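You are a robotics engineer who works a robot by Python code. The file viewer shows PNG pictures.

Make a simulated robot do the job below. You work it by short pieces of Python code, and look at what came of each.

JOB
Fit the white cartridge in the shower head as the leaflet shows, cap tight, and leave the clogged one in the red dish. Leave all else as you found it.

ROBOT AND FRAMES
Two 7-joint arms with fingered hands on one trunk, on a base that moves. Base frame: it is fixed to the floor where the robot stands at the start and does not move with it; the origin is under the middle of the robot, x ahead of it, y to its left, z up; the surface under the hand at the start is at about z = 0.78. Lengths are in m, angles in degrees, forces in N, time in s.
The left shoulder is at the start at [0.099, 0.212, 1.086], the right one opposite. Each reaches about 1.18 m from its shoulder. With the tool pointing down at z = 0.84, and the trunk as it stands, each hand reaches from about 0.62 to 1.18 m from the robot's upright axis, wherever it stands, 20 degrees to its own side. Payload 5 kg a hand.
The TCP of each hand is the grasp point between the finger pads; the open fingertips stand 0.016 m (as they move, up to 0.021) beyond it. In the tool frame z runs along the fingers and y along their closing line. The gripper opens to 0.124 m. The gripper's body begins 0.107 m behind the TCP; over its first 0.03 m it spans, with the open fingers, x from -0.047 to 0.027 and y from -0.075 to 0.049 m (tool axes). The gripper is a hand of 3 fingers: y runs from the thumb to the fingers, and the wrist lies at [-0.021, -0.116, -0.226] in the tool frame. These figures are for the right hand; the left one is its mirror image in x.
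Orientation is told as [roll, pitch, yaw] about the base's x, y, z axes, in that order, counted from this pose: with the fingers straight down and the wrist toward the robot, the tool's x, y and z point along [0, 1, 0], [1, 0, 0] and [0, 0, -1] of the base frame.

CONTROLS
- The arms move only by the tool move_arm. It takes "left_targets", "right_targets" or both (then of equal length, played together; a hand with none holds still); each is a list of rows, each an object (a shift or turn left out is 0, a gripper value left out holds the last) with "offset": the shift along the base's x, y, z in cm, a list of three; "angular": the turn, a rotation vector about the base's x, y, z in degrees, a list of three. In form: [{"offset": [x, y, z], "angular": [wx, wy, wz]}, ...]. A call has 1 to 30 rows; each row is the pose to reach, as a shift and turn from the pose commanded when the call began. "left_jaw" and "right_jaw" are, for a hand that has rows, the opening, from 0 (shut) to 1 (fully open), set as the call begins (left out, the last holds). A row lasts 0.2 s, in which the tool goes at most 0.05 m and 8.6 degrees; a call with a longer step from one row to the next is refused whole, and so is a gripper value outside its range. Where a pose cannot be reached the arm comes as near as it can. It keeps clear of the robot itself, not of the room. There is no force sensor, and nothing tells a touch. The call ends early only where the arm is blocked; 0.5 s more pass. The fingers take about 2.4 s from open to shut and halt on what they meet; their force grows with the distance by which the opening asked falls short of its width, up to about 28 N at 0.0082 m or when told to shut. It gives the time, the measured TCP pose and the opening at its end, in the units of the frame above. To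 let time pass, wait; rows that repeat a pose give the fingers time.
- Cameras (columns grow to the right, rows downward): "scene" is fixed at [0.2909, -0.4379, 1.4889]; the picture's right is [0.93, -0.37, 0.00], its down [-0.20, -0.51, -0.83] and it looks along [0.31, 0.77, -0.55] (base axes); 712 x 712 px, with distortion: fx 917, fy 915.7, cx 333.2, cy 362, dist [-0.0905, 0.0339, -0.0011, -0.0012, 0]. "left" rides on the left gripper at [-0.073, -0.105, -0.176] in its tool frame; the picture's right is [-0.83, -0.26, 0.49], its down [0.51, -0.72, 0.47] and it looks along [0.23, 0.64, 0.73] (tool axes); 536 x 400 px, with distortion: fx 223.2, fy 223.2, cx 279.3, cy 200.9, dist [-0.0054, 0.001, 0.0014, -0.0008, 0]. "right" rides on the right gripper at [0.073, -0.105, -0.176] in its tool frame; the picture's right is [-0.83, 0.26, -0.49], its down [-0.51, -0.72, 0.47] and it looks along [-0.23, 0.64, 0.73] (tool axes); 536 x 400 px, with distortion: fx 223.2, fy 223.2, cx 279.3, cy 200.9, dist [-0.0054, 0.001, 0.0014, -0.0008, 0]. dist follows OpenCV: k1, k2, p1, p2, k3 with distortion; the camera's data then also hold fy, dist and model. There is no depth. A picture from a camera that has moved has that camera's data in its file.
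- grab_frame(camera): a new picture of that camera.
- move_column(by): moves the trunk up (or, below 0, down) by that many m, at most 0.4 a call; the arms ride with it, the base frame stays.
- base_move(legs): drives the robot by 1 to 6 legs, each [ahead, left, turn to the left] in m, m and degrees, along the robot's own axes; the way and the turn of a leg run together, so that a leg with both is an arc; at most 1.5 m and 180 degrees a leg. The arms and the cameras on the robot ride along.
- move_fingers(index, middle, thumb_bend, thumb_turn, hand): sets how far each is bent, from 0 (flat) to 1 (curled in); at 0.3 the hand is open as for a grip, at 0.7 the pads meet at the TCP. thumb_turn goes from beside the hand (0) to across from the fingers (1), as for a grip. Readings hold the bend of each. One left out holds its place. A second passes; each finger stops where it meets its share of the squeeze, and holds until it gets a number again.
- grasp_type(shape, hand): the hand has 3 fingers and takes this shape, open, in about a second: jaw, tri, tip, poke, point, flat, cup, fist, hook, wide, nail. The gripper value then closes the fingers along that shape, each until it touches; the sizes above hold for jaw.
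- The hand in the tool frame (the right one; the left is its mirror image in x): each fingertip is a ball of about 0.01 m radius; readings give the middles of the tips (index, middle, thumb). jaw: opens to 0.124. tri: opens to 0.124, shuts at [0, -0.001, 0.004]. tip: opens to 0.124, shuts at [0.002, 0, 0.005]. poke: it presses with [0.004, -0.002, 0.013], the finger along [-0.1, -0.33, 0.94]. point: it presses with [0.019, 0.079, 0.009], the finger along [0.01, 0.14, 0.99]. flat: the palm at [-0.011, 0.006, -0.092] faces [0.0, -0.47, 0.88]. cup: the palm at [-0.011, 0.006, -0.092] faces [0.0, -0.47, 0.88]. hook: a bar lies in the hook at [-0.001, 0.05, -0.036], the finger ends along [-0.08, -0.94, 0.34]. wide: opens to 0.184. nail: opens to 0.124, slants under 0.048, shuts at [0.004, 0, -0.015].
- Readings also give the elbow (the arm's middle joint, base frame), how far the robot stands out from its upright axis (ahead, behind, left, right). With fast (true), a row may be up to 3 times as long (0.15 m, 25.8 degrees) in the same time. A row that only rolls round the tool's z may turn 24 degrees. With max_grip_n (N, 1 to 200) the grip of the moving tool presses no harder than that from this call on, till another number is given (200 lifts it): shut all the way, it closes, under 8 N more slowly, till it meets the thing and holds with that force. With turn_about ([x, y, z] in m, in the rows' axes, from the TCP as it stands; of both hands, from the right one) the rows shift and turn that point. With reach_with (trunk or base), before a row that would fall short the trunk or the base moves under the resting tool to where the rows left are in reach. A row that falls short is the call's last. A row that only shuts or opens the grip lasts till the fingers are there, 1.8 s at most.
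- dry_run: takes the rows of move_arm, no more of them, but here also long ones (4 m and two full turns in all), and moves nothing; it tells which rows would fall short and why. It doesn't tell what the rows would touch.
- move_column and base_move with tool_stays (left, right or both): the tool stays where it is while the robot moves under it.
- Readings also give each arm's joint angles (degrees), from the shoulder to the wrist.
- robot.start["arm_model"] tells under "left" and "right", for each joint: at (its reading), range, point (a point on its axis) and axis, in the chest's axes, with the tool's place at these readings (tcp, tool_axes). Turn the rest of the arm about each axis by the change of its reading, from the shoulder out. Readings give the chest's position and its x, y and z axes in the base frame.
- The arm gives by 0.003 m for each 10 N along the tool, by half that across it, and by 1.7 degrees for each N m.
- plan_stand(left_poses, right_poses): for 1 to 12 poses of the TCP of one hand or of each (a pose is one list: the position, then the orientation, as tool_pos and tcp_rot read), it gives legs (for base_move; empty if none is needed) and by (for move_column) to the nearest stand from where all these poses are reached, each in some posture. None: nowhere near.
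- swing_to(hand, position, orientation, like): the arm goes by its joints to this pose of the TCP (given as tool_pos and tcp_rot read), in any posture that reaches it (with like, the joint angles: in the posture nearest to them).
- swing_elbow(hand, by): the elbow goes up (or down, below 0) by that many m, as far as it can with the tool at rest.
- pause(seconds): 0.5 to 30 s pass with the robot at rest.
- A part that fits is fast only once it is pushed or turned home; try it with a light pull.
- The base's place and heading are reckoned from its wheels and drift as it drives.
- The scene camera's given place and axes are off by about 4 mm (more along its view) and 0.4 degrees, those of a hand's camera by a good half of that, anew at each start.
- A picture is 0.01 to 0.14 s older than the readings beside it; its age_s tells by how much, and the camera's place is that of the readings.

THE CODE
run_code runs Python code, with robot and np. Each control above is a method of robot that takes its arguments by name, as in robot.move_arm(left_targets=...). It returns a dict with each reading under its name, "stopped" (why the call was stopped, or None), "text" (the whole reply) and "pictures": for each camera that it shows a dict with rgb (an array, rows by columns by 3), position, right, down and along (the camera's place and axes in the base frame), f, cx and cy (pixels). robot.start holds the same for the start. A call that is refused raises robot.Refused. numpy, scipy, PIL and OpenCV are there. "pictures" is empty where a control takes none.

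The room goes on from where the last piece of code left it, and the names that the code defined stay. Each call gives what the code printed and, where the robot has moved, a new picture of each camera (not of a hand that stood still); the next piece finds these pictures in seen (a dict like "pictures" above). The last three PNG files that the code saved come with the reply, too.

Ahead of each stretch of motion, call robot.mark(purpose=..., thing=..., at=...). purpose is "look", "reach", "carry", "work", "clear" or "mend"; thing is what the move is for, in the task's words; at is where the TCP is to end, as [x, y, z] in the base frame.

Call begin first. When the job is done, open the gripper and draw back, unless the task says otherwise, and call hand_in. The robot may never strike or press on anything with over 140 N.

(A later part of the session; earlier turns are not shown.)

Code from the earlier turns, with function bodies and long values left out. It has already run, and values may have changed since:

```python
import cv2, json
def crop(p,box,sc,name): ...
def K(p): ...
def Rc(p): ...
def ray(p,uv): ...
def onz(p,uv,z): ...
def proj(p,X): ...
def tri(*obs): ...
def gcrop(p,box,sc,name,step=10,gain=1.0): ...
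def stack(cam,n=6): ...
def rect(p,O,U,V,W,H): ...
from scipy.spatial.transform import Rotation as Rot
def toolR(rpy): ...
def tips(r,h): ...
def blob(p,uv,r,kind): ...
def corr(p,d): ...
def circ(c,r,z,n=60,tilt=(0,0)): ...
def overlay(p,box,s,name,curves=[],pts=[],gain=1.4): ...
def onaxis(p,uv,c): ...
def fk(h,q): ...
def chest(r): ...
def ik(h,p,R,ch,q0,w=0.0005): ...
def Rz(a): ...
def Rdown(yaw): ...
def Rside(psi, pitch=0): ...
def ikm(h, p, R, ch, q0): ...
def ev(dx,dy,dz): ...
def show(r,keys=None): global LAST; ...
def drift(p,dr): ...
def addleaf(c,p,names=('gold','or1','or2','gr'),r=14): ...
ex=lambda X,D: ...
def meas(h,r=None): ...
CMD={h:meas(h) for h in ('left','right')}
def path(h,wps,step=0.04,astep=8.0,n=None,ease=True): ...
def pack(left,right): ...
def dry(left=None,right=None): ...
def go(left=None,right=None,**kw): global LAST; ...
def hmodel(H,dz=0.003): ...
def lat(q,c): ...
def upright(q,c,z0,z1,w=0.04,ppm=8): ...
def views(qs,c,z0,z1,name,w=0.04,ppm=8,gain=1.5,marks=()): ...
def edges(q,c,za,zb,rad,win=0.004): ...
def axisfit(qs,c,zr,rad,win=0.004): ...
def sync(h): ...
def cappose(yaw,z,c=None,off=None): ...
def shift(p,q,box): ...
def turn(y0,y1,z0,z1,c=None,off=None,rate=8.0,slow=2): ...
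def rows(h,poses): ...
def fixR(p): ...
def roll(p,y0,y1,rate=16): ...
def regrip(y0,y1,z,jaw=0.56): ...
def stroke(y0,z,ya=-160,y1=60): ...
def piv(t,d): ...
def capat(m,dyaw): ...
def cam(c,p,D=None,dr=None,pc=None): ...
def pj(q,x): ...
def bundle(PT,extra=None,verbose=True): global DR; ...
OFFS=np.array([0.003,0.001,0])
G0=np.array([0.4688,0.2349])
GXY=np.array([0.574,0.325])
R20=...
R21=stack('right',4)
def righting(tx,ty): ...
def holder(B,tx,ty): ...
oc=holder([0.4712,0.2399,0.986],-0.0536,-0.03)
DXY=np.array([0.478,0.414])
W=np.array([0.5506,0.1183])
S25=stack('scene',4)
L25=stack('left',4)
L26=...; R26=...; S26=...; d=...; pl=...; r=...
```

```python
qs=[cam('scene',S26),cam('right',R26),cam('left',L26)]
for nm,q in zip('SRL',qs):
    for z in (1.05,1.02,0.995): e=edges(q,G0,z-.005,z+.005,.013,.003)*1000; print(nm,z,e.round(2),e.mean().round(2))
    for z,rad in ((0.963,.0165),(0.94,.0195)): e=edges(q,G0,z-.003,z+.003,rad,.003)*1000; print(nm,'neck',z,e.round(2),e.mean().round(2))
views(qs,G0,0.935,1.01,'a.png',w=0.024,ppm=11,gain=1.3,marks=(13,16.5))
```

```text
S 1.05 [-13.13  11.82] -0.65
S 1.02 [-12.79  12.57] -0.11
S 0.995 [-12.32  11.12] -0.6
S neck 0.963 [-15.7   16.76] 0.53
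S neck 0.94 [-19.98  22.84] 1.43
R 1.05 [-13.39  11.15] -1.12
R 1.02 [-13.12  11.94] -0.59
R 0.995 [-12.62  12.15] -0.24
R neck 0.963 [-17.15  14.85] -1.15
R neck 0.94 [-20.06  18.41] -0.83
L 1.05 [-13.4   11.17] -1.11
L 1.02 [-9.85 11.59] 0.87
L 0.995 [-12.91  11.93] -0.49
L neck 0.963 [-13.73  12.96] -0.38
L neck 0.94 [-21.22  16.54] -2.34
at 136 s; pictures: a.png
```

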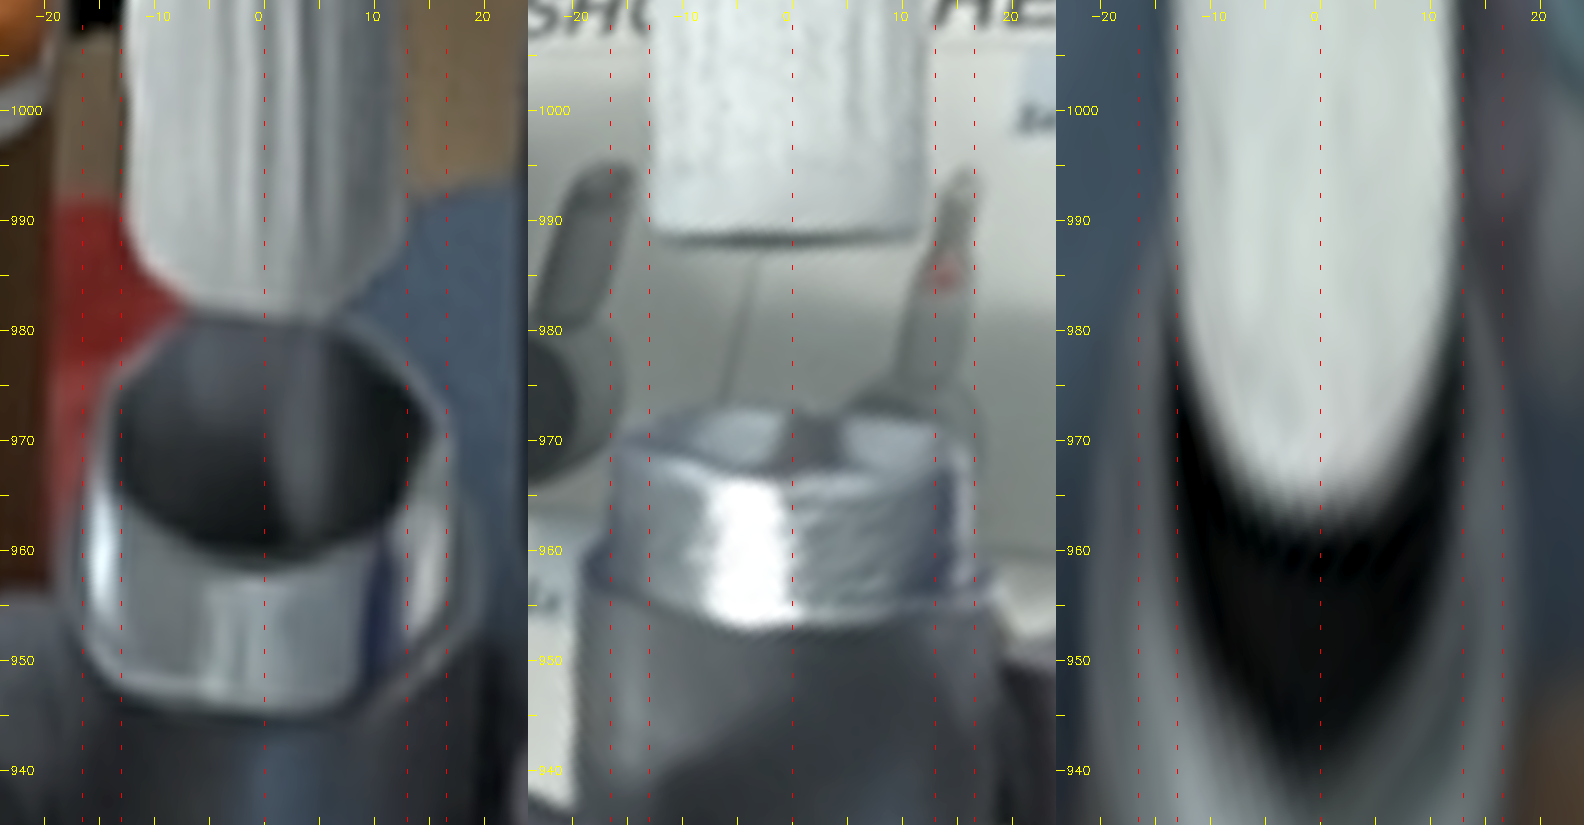

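```python
robot.mark(purpose='carry',thing='white cartridge',at=[*G0,0.984])
G1=G0+[0.0002,0.0]
r=go([cappose(-40,z,G1,OFFS) for z in (1.072,1.064,1.058,1.052,1.046)])
R27=stack('right',4); S27=stack('scene',4)
views([cam('scene',S27),cam('right',R27)],G0,0.93,1.08,'a.png',w=0.035,ppm=6,gain=1.3,marks=(13,))
```

```text
left pos [0.4669 0.233  1.0468] rot [0.0, 0.3, -40.0] err mm [ 0.6 -0.2  0.8] deg [0.2 0.2 0. ] gap 0.0147 q [139.4, 56.5, -123.6, 121.6, 77.9, -39.8, 31.0]
t 136.9 stopped None
at 137 s; pictures: scene, left, a.png
```

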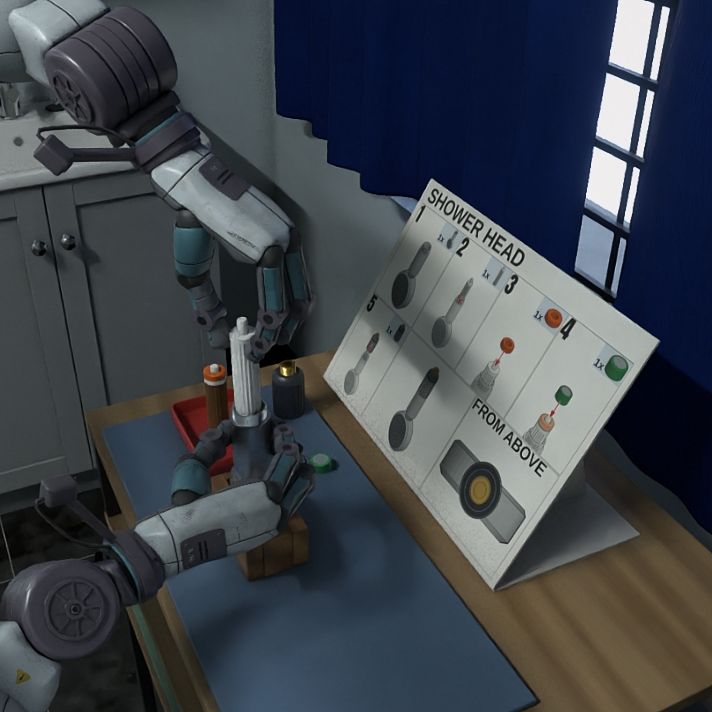

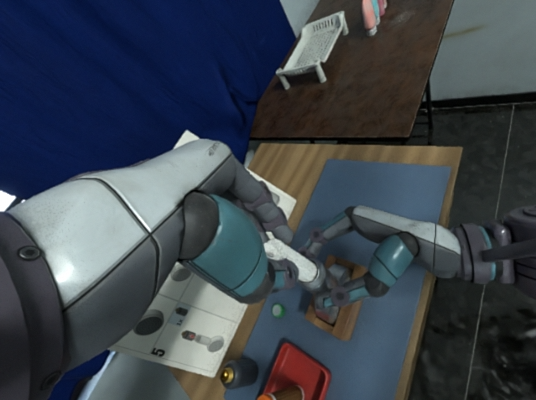

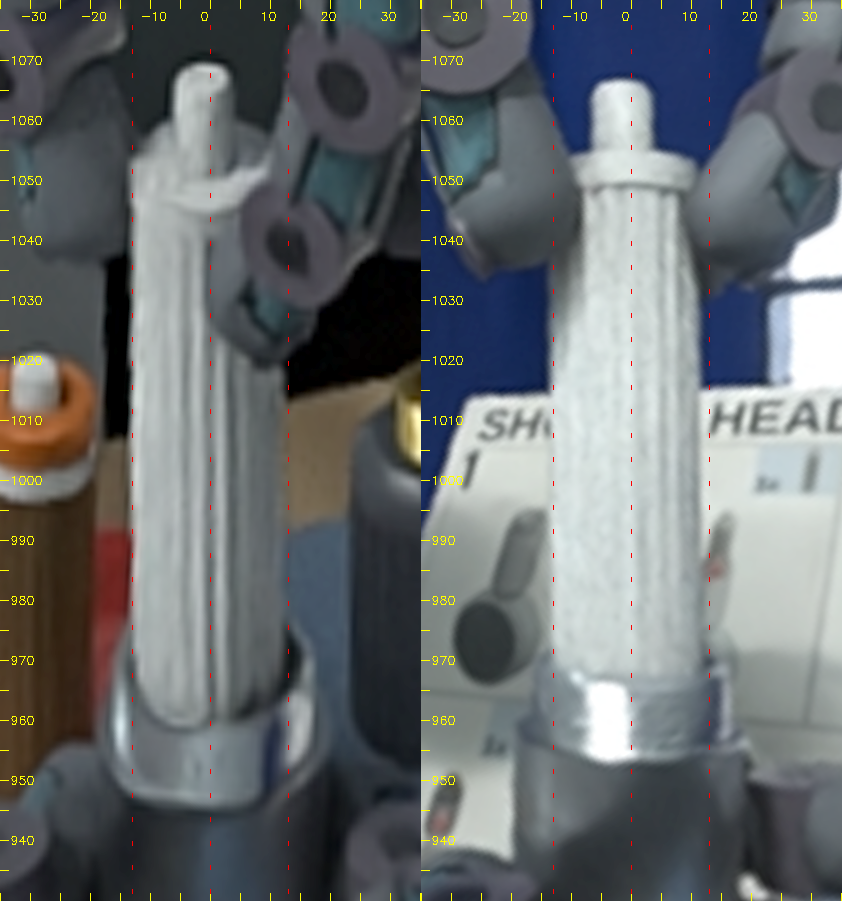

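```python
G2=G0+[0.0012,0.0]
r=go(path('left',[cappose(-40,0.995,G2,OFFS)+(0.011,),cappose(-40,0.9815,G2,OFFS)+(0.004,)])); print(r['left_fingertips'],r['right_tool_pos'])
R28=stack('right',6); S28=stack('scene',4)
views([cam('scene',S28),cam('right',R28),cam('right',R21)],G0,0.94,1.03,'a.png',w=0.03,ppm=8,gain=1.3,marks=(13,))
```

```text
left pos [0.4668 0.2313 0.9852] rot [0.3, -0.1, -40.0] err mm [-0.5 -1.9  3.7] deg [ 0.2 -0.3  0. ] gap 0.0151 q [129.8, 56.5, -121.4, 120.6, 68.0, -37.6, 35.0]
t 138.9 stopped None
[[-0.0093, 0.0149, 0.0055], [0.0159, 0.0157, 0.0038], [0.0011, -0.0214, 0.0042]] [0.4755, 0.2408, 0.9261]
at 139 s; pictures: scene, left, a.png
```

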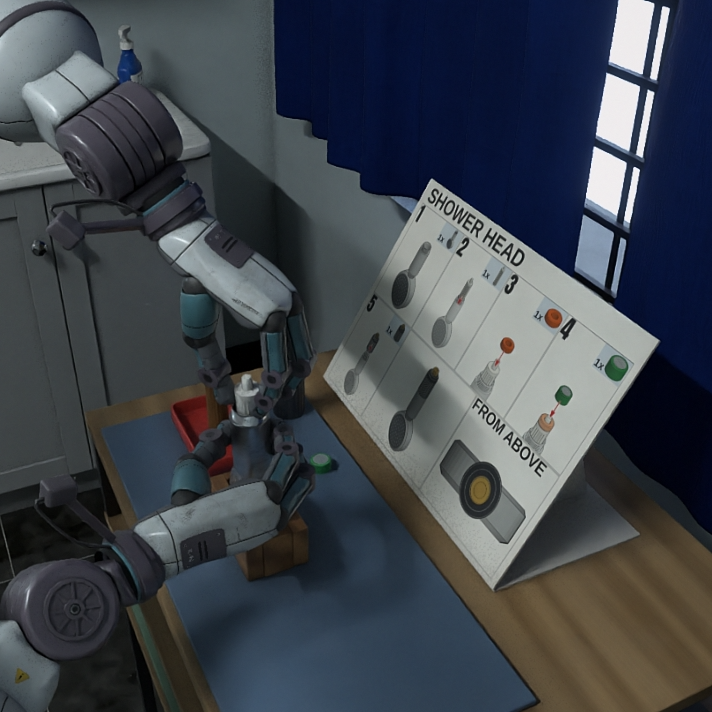

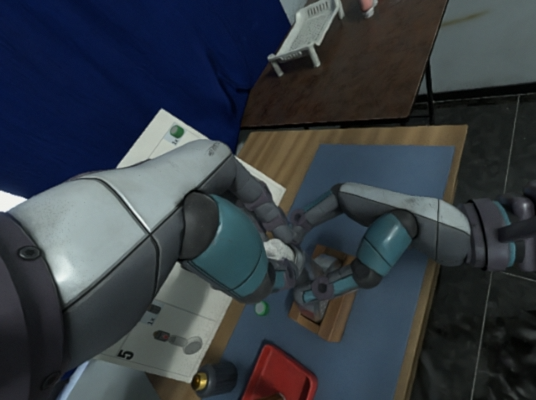

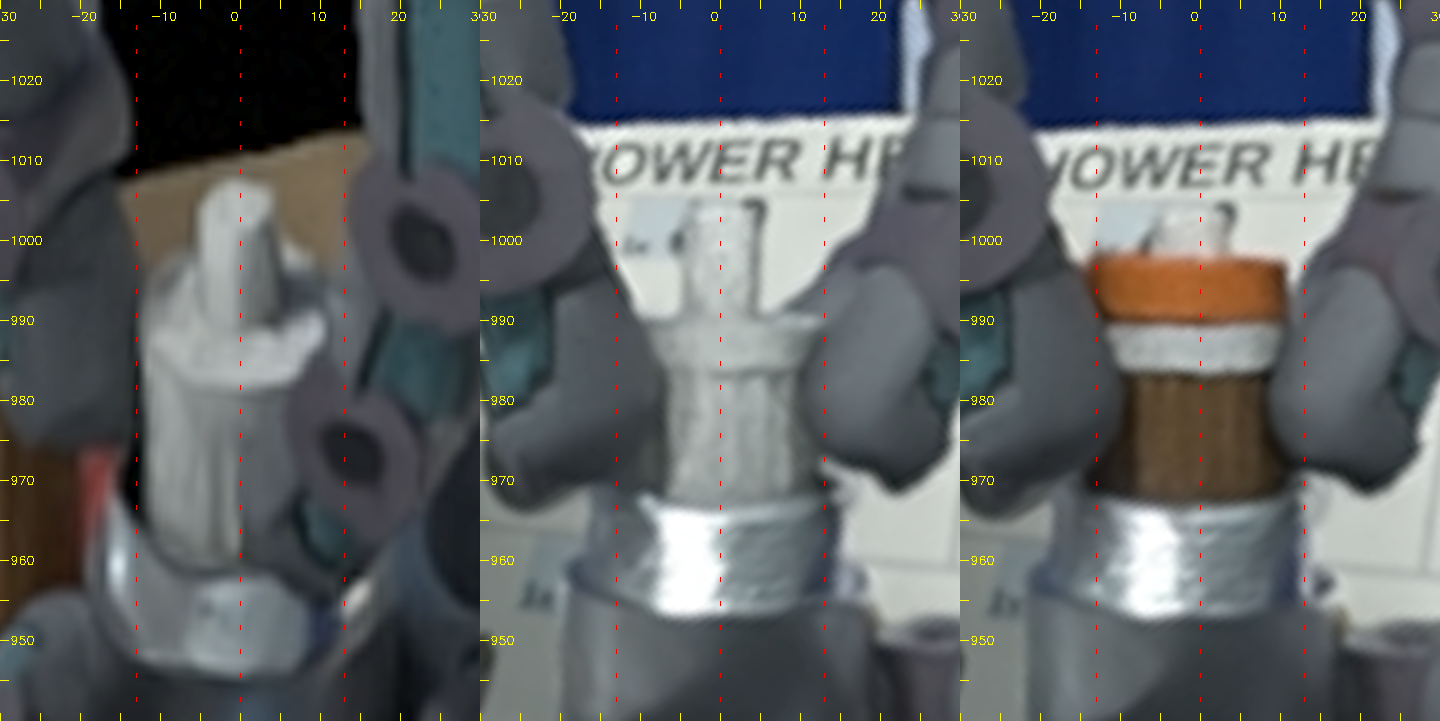

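```python
robot.mark(purpose='clear',thing='white cartridge',at=[*G2,1.03])
r=go([cappose(-40,0.985,G2,OFFS)]*4,left_jaw=0.40); print(r['left_fingertips'])
D1=np.array([0.479,0.4135])
pl=path('left',[cappose(-40,1.028,G2,OFFS)+(0.02,),cappose(-40,1.025,[0.474,0.31],OFFS),cappose(-40,0.96,D1+[0,-0.008],OFFS),cappose(-40,0.928,D1,OFFS)+(0.02,)])
d=dry(pl)
if 'every row' in d['text']:
    robot.mark(purpose='reach',thing='orange ring',at=pl[-1][0].tolist())
    r=go(pl)
    S29=stack('scene',6); R29=stack('right',6); L29=stack('left',6)
    views([cam('scene',S29),cam('right',R29),cam('left',L29)],D1,0.85,0.94,'a.png',w=0.03,ppm=8,gain=1.4,marks=(13,))
    views([cam('scene',S29),cam('right',R29),cam('right',R20)],G0,0.94,1.03,'b.png',w=0.03,ppm=8,gain=1.2,marks=(13,))
```

```text
left pos [0.4671 0.2318 0.9855] rot [0.2, -0.2, -40.0] err mm [-0.2 -1.4  0.5] deg [ 0.  -0.3  0. ] gap 0.0418 q [129.9, 56.6, -121.4, 120.7, 68.1, -37.7, 34.9]
t 140.2 stopped None
[[-0.0092, 0.0327, 0.0056], [0.0157, 0.0318, 0.0056], [-0.0004, -0.0349, 0.0035]]
10 0 every row is in reach
left fingertips at the last pose, as now bent (base frame): [[0.496, 0.383, 0.923], [0.512, 0.402, 0.923], [0.449, 0.434, 0.924]]
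left pos [0.4762 0.4108 0.9286] rot [0.2, -0.2, -40.0] err mm [-0.1 -1.   0.6] deg [ 0.  -0.3  0. ] gap 0.047 q [126.7, 72.2, -122.5, 111.9, 86.9, -33.1, -1.0]
t 142.7 stopped None
at 143 s; pictures: scene, left, a.png, b.png
```

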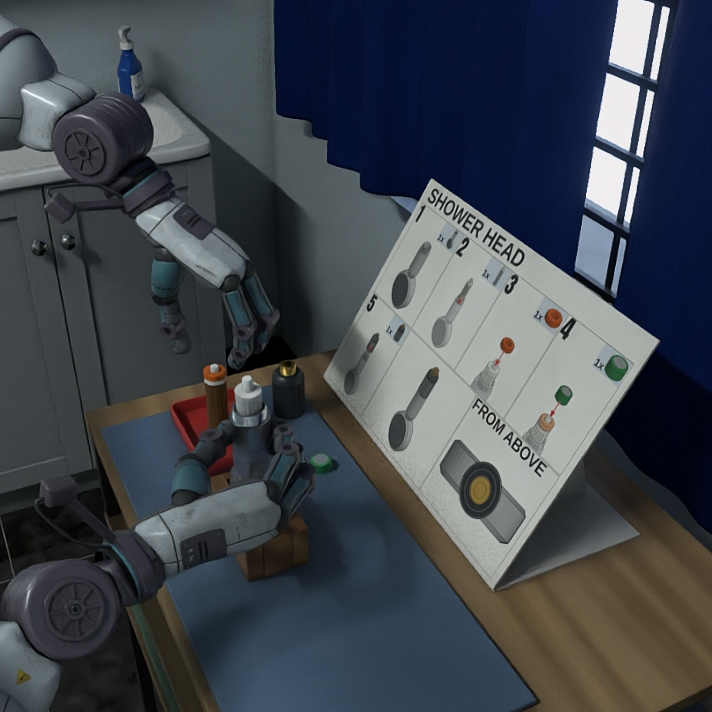

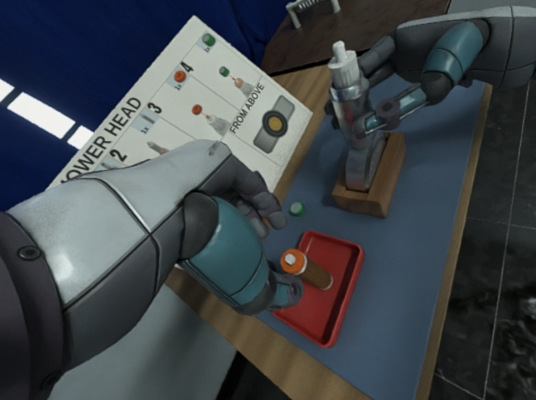

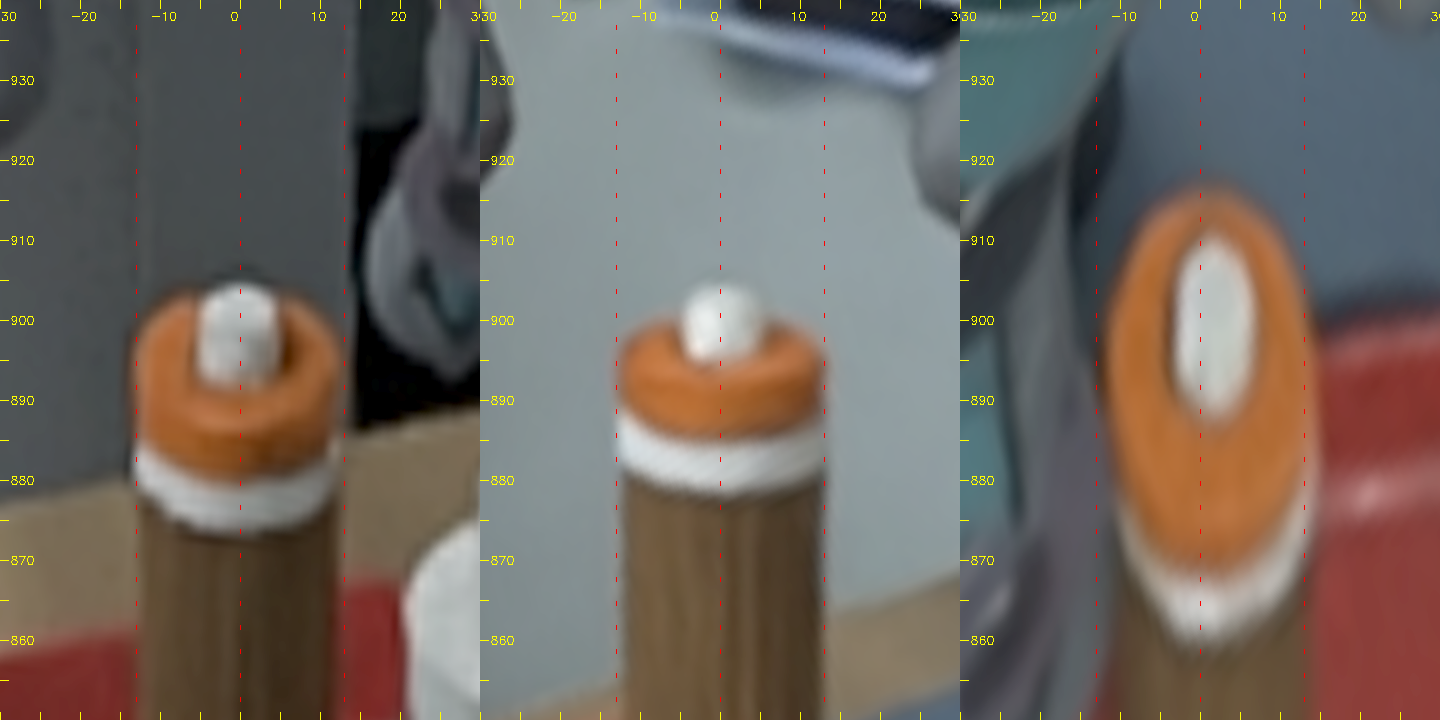

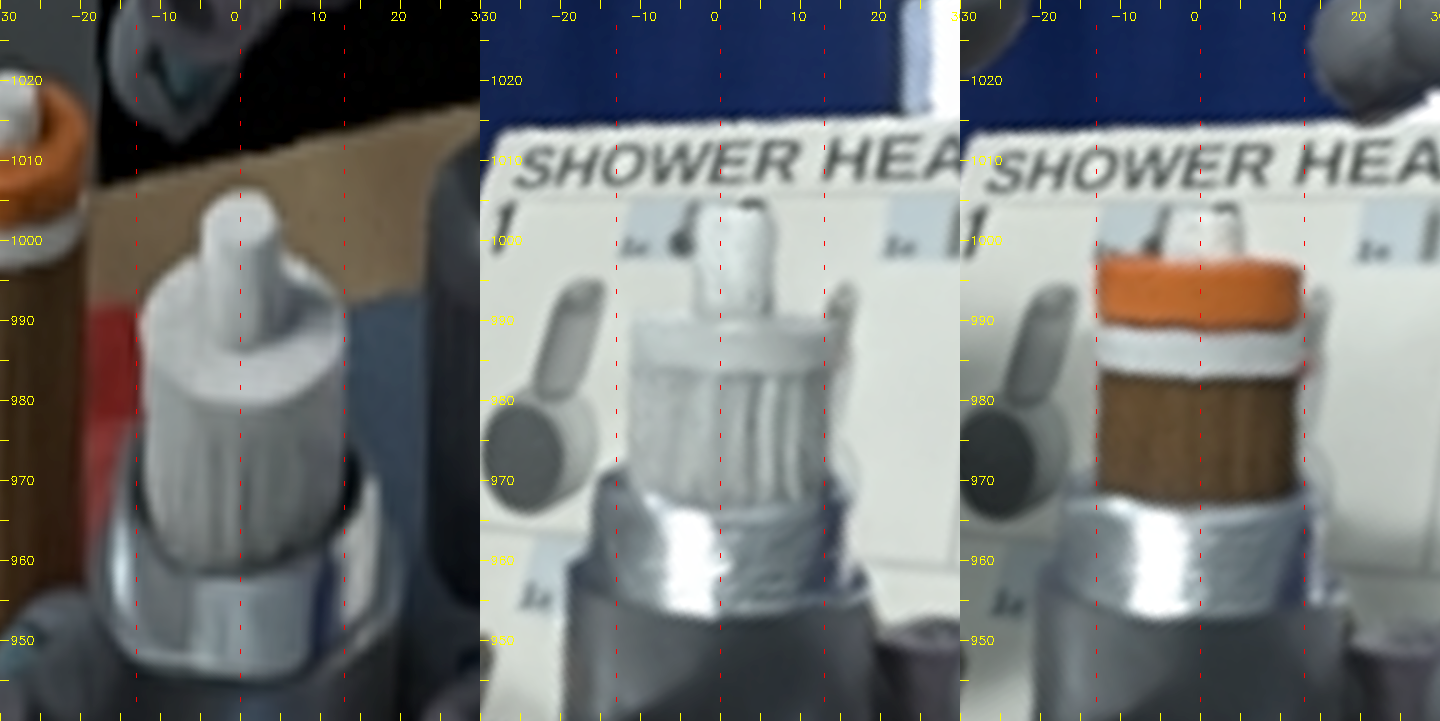

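```python
OFFS=np.array([0.003,-0.0008,0]); D1=np.array([0.4787,0.4132])
robot.mark(purpose='reach',thing='orange ring',at=[*D1,0.896])
r=go(path('left',[cappose(-40,0.896,D1,OFFS)],step=0.01),left_jaw=0.33); print(r['left_fingertips'])
r=go([CMD['left']],left_jaw=0,max_grip_n=4); print(r['left_fingertips'],r['left_bend'])
S30=stack('scene',6); R30=stack('right',6); L30=stack('left',4)
views([cam('scene',S30),cam('right',R30),cam('left',L30)],D1,0.85,0.94,'a.png',w=0.03,ppm=8,gain=1.4,marks=(13,))
```

```text
left pos [0.4779 0.4094 0.8966] rot [0.2, -0.1, -40.0] err mm [ 0.5 -1.   0.6] deg [ 0.1 -0.2  0. ] gap 0.0416 q [123.3, 71.0, -122.8, 110.7, 84.6, -30.0, 0.1]
t 143.8 stopped None
[[-0.0084, 0.03, 0.0047], [0.0151, 0.0306, 0.0049], [-0.0003, -0.0309, 0.0031]]
left pos [0.4776 0.4093 0.8971] rot [0.2, -0.2, -40.0] err mm [ 0.2 -1.1  1.1] deg [ 0.  -0.3  0. ] gap 0.0181 q [123.4, 71.0, -122.8, 110.7, 84.5, -30.1, 0.1]
t 145.3 stopped None
[[-0.0083, 0.0162, 0.0044], [0.0164, 0.018, 0.0056], [0.0003, -0.0223, 0.0036]] [0.66, 0.65, 0.63, 1.0]
at 145 s; pictures: scene, left, a.png
```

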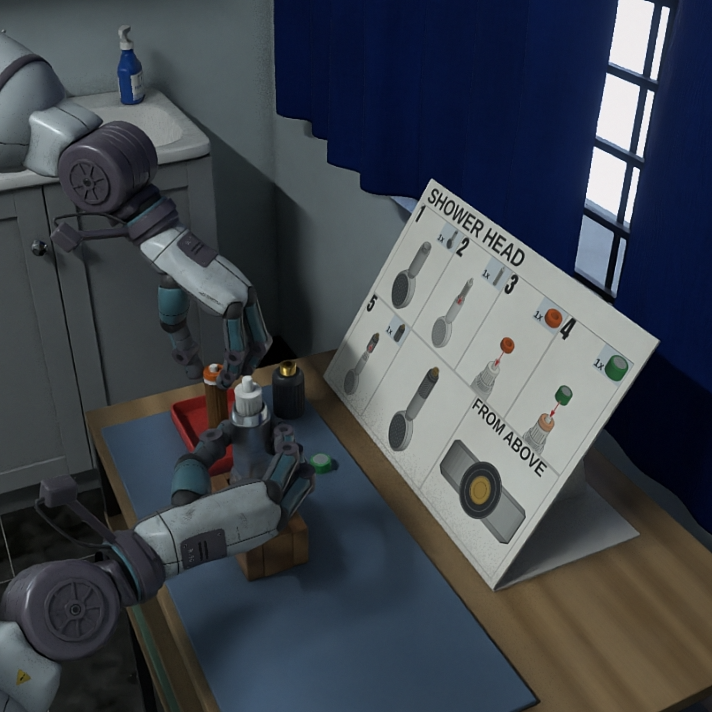

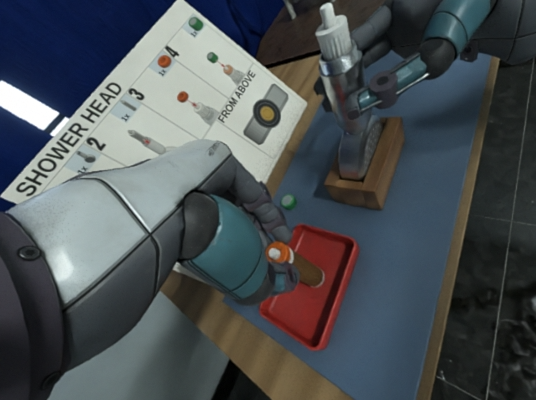

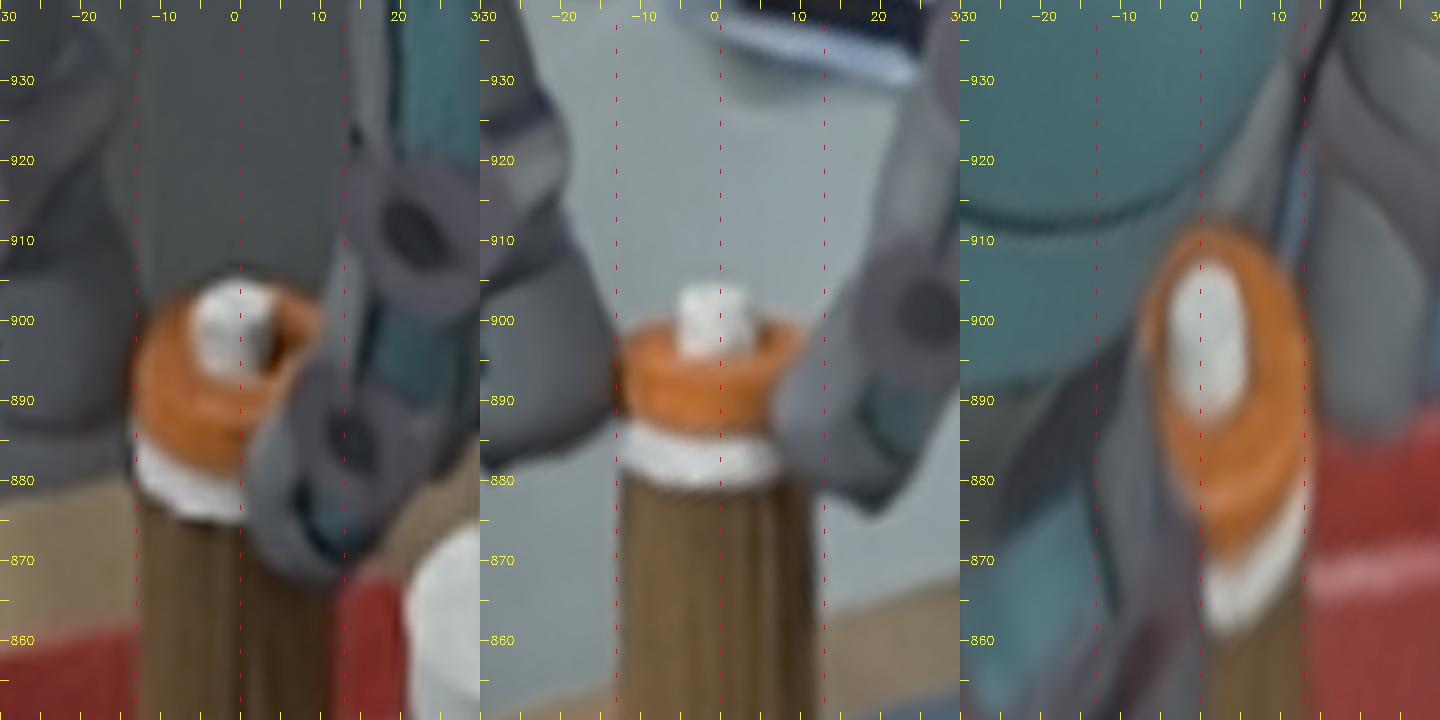

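```python
robot.mark(purpose='carry',thing='orange ring',at=[*D1,0.92])
r=go([cappose(-40,z,D1,OFFS) for z in (0.8985,0.902)]); print(r['left_fingertips'])
S31=stack('scene',6); R31=stack('right',6); L31=stack('left',4)
views([cam('scene',S31),cam('right',R31),cam('left',L31)],D1,0.85,0.94,'a.png',w=0.03,ppm=8,gain=1.4,marks=(13,))
```

```text
left pos [0.4776 0.4087 0.9014] rot [0.2, -0.1, -40.0] err mm [ 0.2 -1.7 -0.6] deg [ 0.1 -0.2  0. ] gap 0.0166 q [123.7, 71.2, -122.4, 111.0, 84.8, -30.7, -0.1]
t 146.1 stopped None
[[-0.0075, 0.0172, 0.0054], [0.0164, 0.018, 0.0056], [0.0001, -0.0221, 0.0033]]
at 146 s; pictures: scene, left, a.png
```

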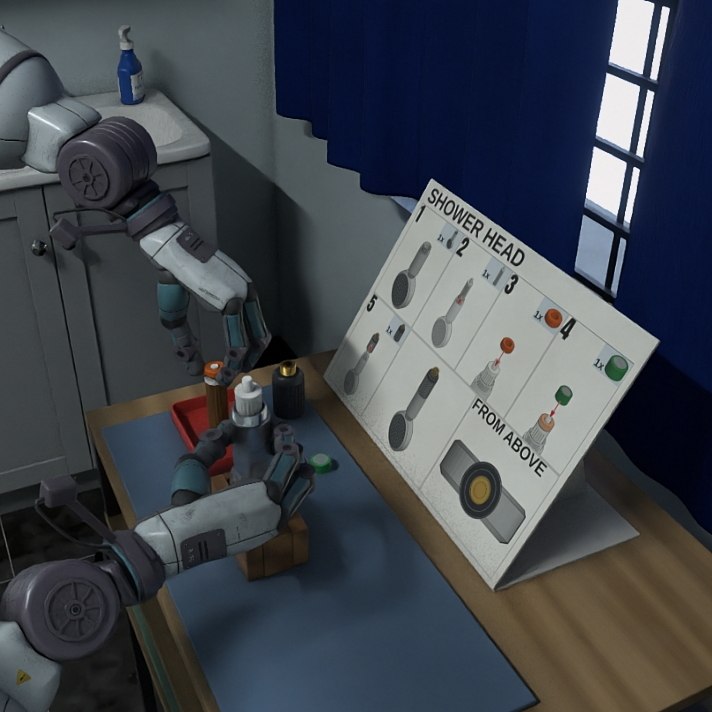

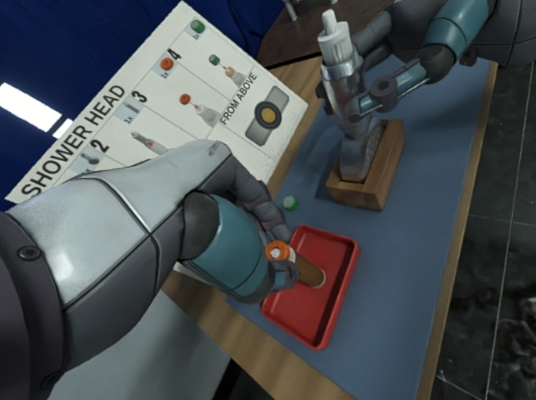

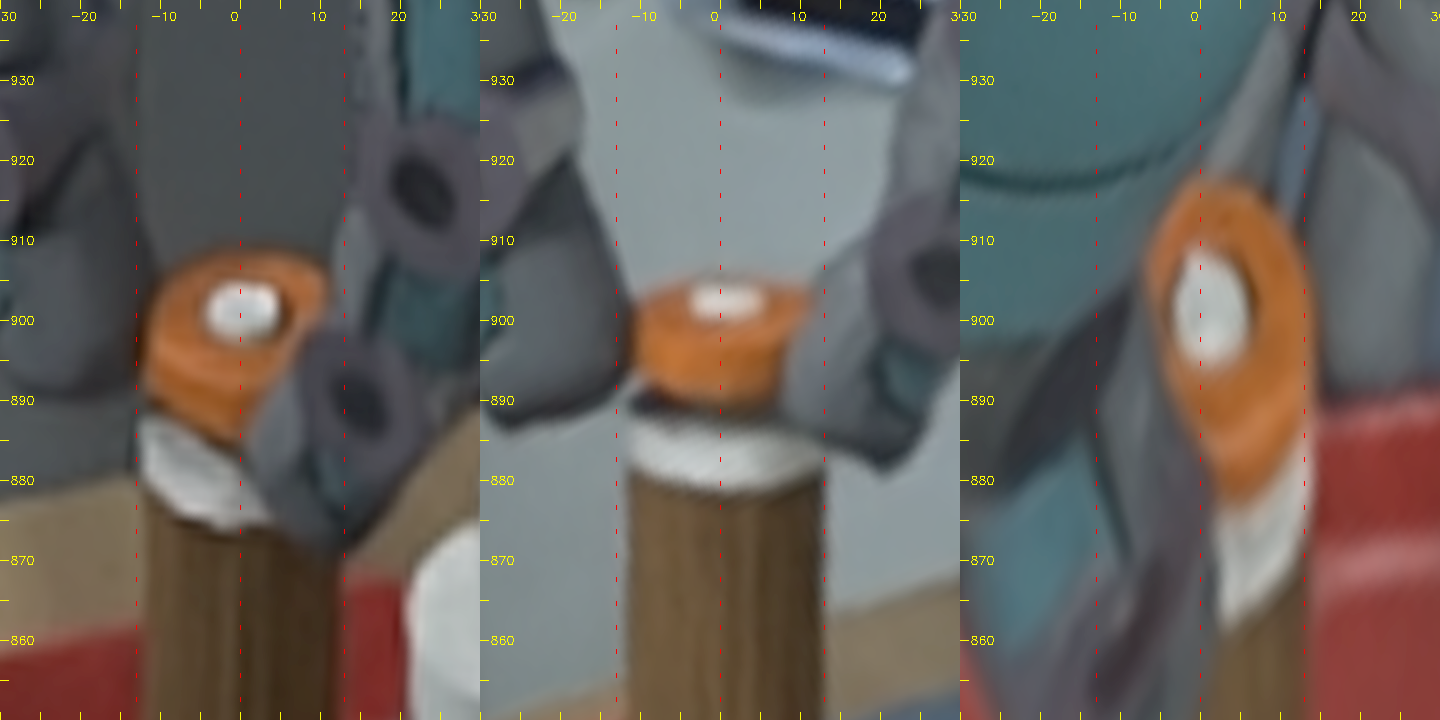

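```python
G3=np.array([0.4682,0.2337])
pl=path('left',[cappose(-40,0.925,D1,OFFS)+(0.008,),cappose(-40,1.005,[0.476,0.375],OFFS),cappose(-40,1.036,[0.471,0.285],OFFS),cappose(-40,1.031,G3+[0,0.003],OFFS)+(0.025,),cappose(-40,1.021,G3,OFFS)+(0.008,)])
d=dry(pl)
if 'every row' in d['text']:
    robot.mark(purpose='carry',thing='orange ring',at=pl[-1][0].tolist())
    r=go(pl); print(r['left_fingertips'])
    S32=stack('scene',8); R32=stack('right',8); L32=stack('left',6)
    views([cam('scene',S32),cam('right',R32),cam('left',L32)],G3,0.97,1.045,'a.png',w=0.024,ppm=11,gain=1.2,marks=(5,13))
```

```text
12 0 every row is in reach
left fingertips at the last pose, as now bent (base frame): [[0.475, 0.213, 1.016], [0.491, 0.23, 1.016], [0.45, 0.244, 1.017]]
left pos [0.4672 0.229  1.0198] rot [0.2, -0.1, -40.0] err mm [ 0.3 -1.9 -1.2] deg [ 0.1 -0.2  0. ] gap 0.0176 q [131.6, 57.8, -117.2, 121.6, 73.1, -41.7, 32.0]
t 148.9 stopped None
[[-0.0078, 0.0159, 0.0044], [0.0157, 0.0171, 0.0048], [0.0001, -0.0221, 0.0033]]
at 149 s; pictures: scene, left, a.png
```

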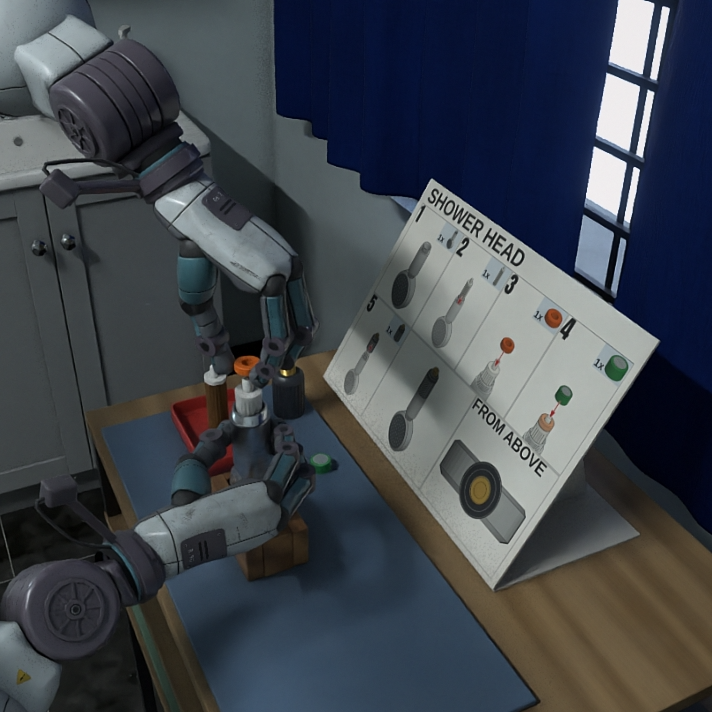

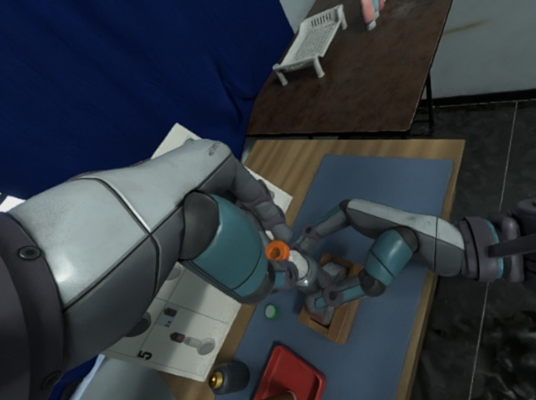

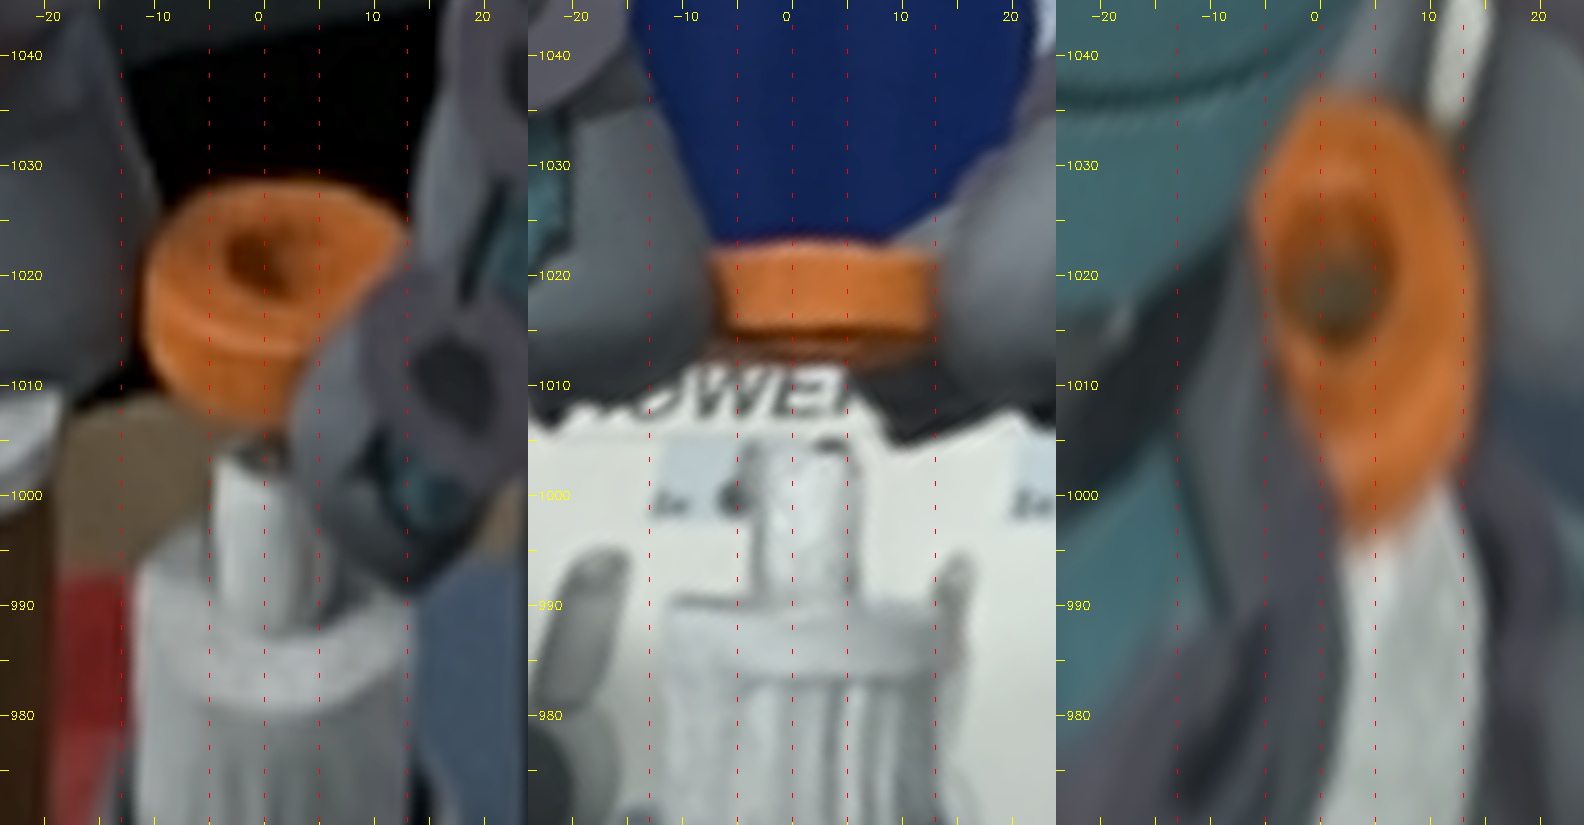

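```python
G4=G3+[-0.0012,0.0]
robot.mark(purpose='carry',thing='orange ring',at=[*G4,0.9965])
r=go([cappose(-40,z,G4,OFFS) for z in (1.018,1.015,1.012,1.009,1.006)]); 
S33=stack('scene',6); R33=stack('right',6); L33=stack('left',4)
views([cam('scene',S33),cam('right',R33),cam('left',L33)],G3,0.97,1.035,'a.png',w=0.024,ppm=11,gain=1.2,marks=(5,13))
```

```text
left pos [0.4663 0.2296 1.0059] rot [0.2, -0.2, -40.0] err mm [ 0.6 -1.3 -0.1] deg [ 0.  -0.3  0. ] gap 0.0176 q [130.0, 57.8, -117.4, 121.6, 71.0, -41.0, 32.9]
t 150.1 stopped None
at 150 s; pictures: scene, left, a.png
```

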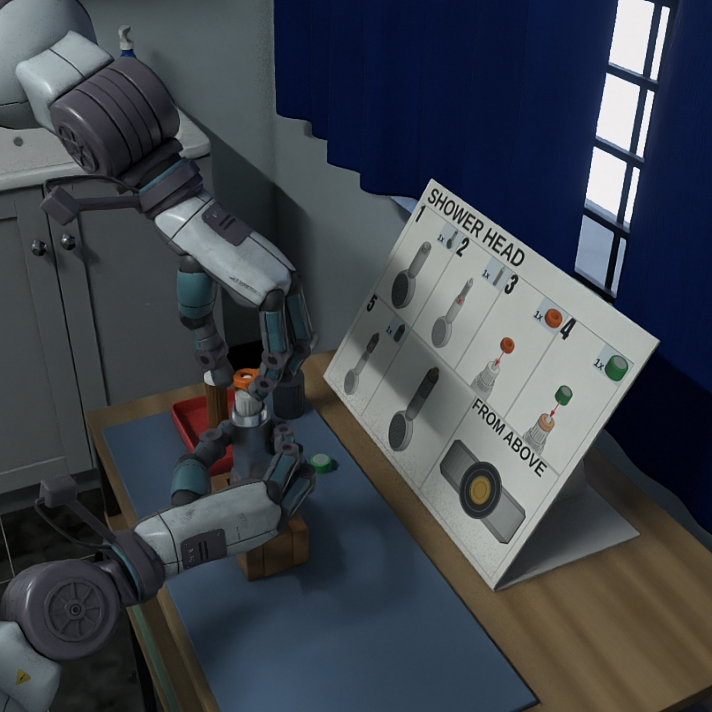

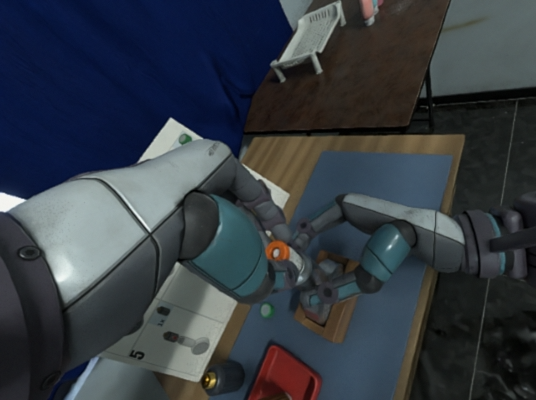

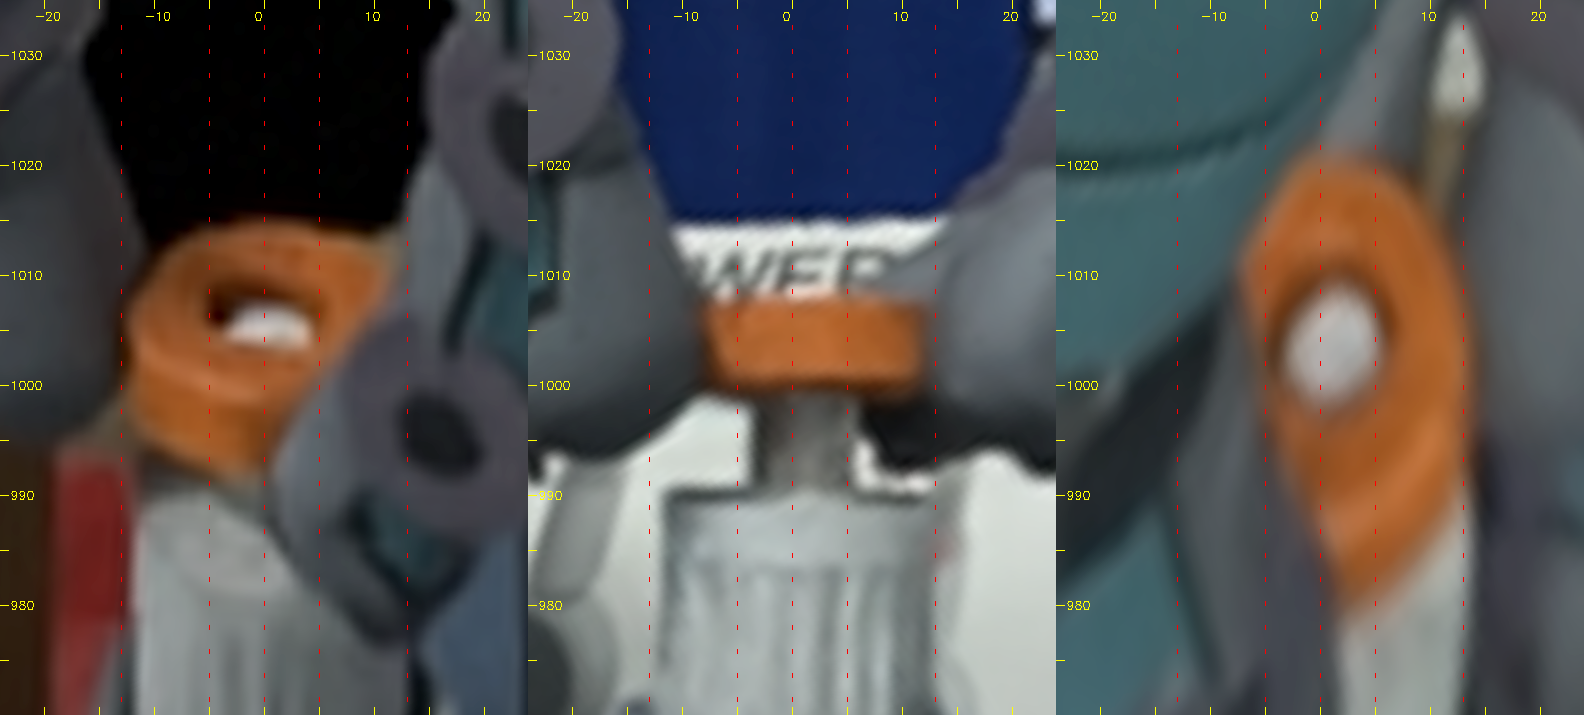

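```python
r=go([cappose(-40,z,G4,OFFS) for z in (1.002,0.9985,0.996)])
R34=stack('right',4)
def meshc(c,p,guess,r=9):
    q=cam(c,p); u0=proj(q,guess)[0]; x,y=int(u0[0]),int(u0[1]); s=cv2.resize(p['rgb'][y-r:y+r+1,x-r:x+r+1],None,fx=8,fy=8,interpolation=cv2.INTER_CUBIC).astype(float)
    w=s[...,0]; n=len(w); c0=w[n//2-12:n//2+12,n//2-12:n//2+12].max(); m=(w>0.5*(c0+np.percentile(w,30))).astype(np.uint8)
    k,l,st,cc=cv2.connectedComponentsWithStats(m); i=1+np.argmin(np.linalg.norm(cc[1:]-n/2,axis=1)+1e3*(st[1:,4]<200))
    return q,(cc[i]+.5)/8-.5+[x-r,y-r]
obs=[meshc('scene',S33,[*GXY,0.802],13)]+[meshc('left',p,[*GXY,0.802]) for p in (L29,L30,L31,L32,L33)]
print(tri(*obs)); print([onz(q,u,0.8015) for q,u in obs])
views([cam('right',R34),cam('right',R20)],G3,0.96,1.02,'a.png',w=0.03,ppm=11,gain=1.2,marks=(5,13))
```

```text
left pos [0.4665 0.23   0.9966] rot [0.2, -0.2, -40.0] err mm [ 0.8 -0.9  0.6] deg [ 0.  -0.3  0. ] gap 0.0176 q [129.1, 57.7, -117.4, 121.4, 69.7, -40.6, 33.4]
t 151.1 stopped None
(array([0.5755, 0.3243, 0.8032]), [0.0008, 0.001, 0.0002, 0.0002, 0.0007, 0.0004])
[array([0.5754, 0.3262, 0.8015]), array([0.5778, 0.3243, 0.8015]), array([0.5767, 0.3239, 0.8015]), array([0.5772, 0.3237, 0.8015]), array([0.5761, 0.324 , 0.8015]), array([0.5767, 0.3243, 0.8015])]
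at 151 s; pictures: scene, left, a.png
```

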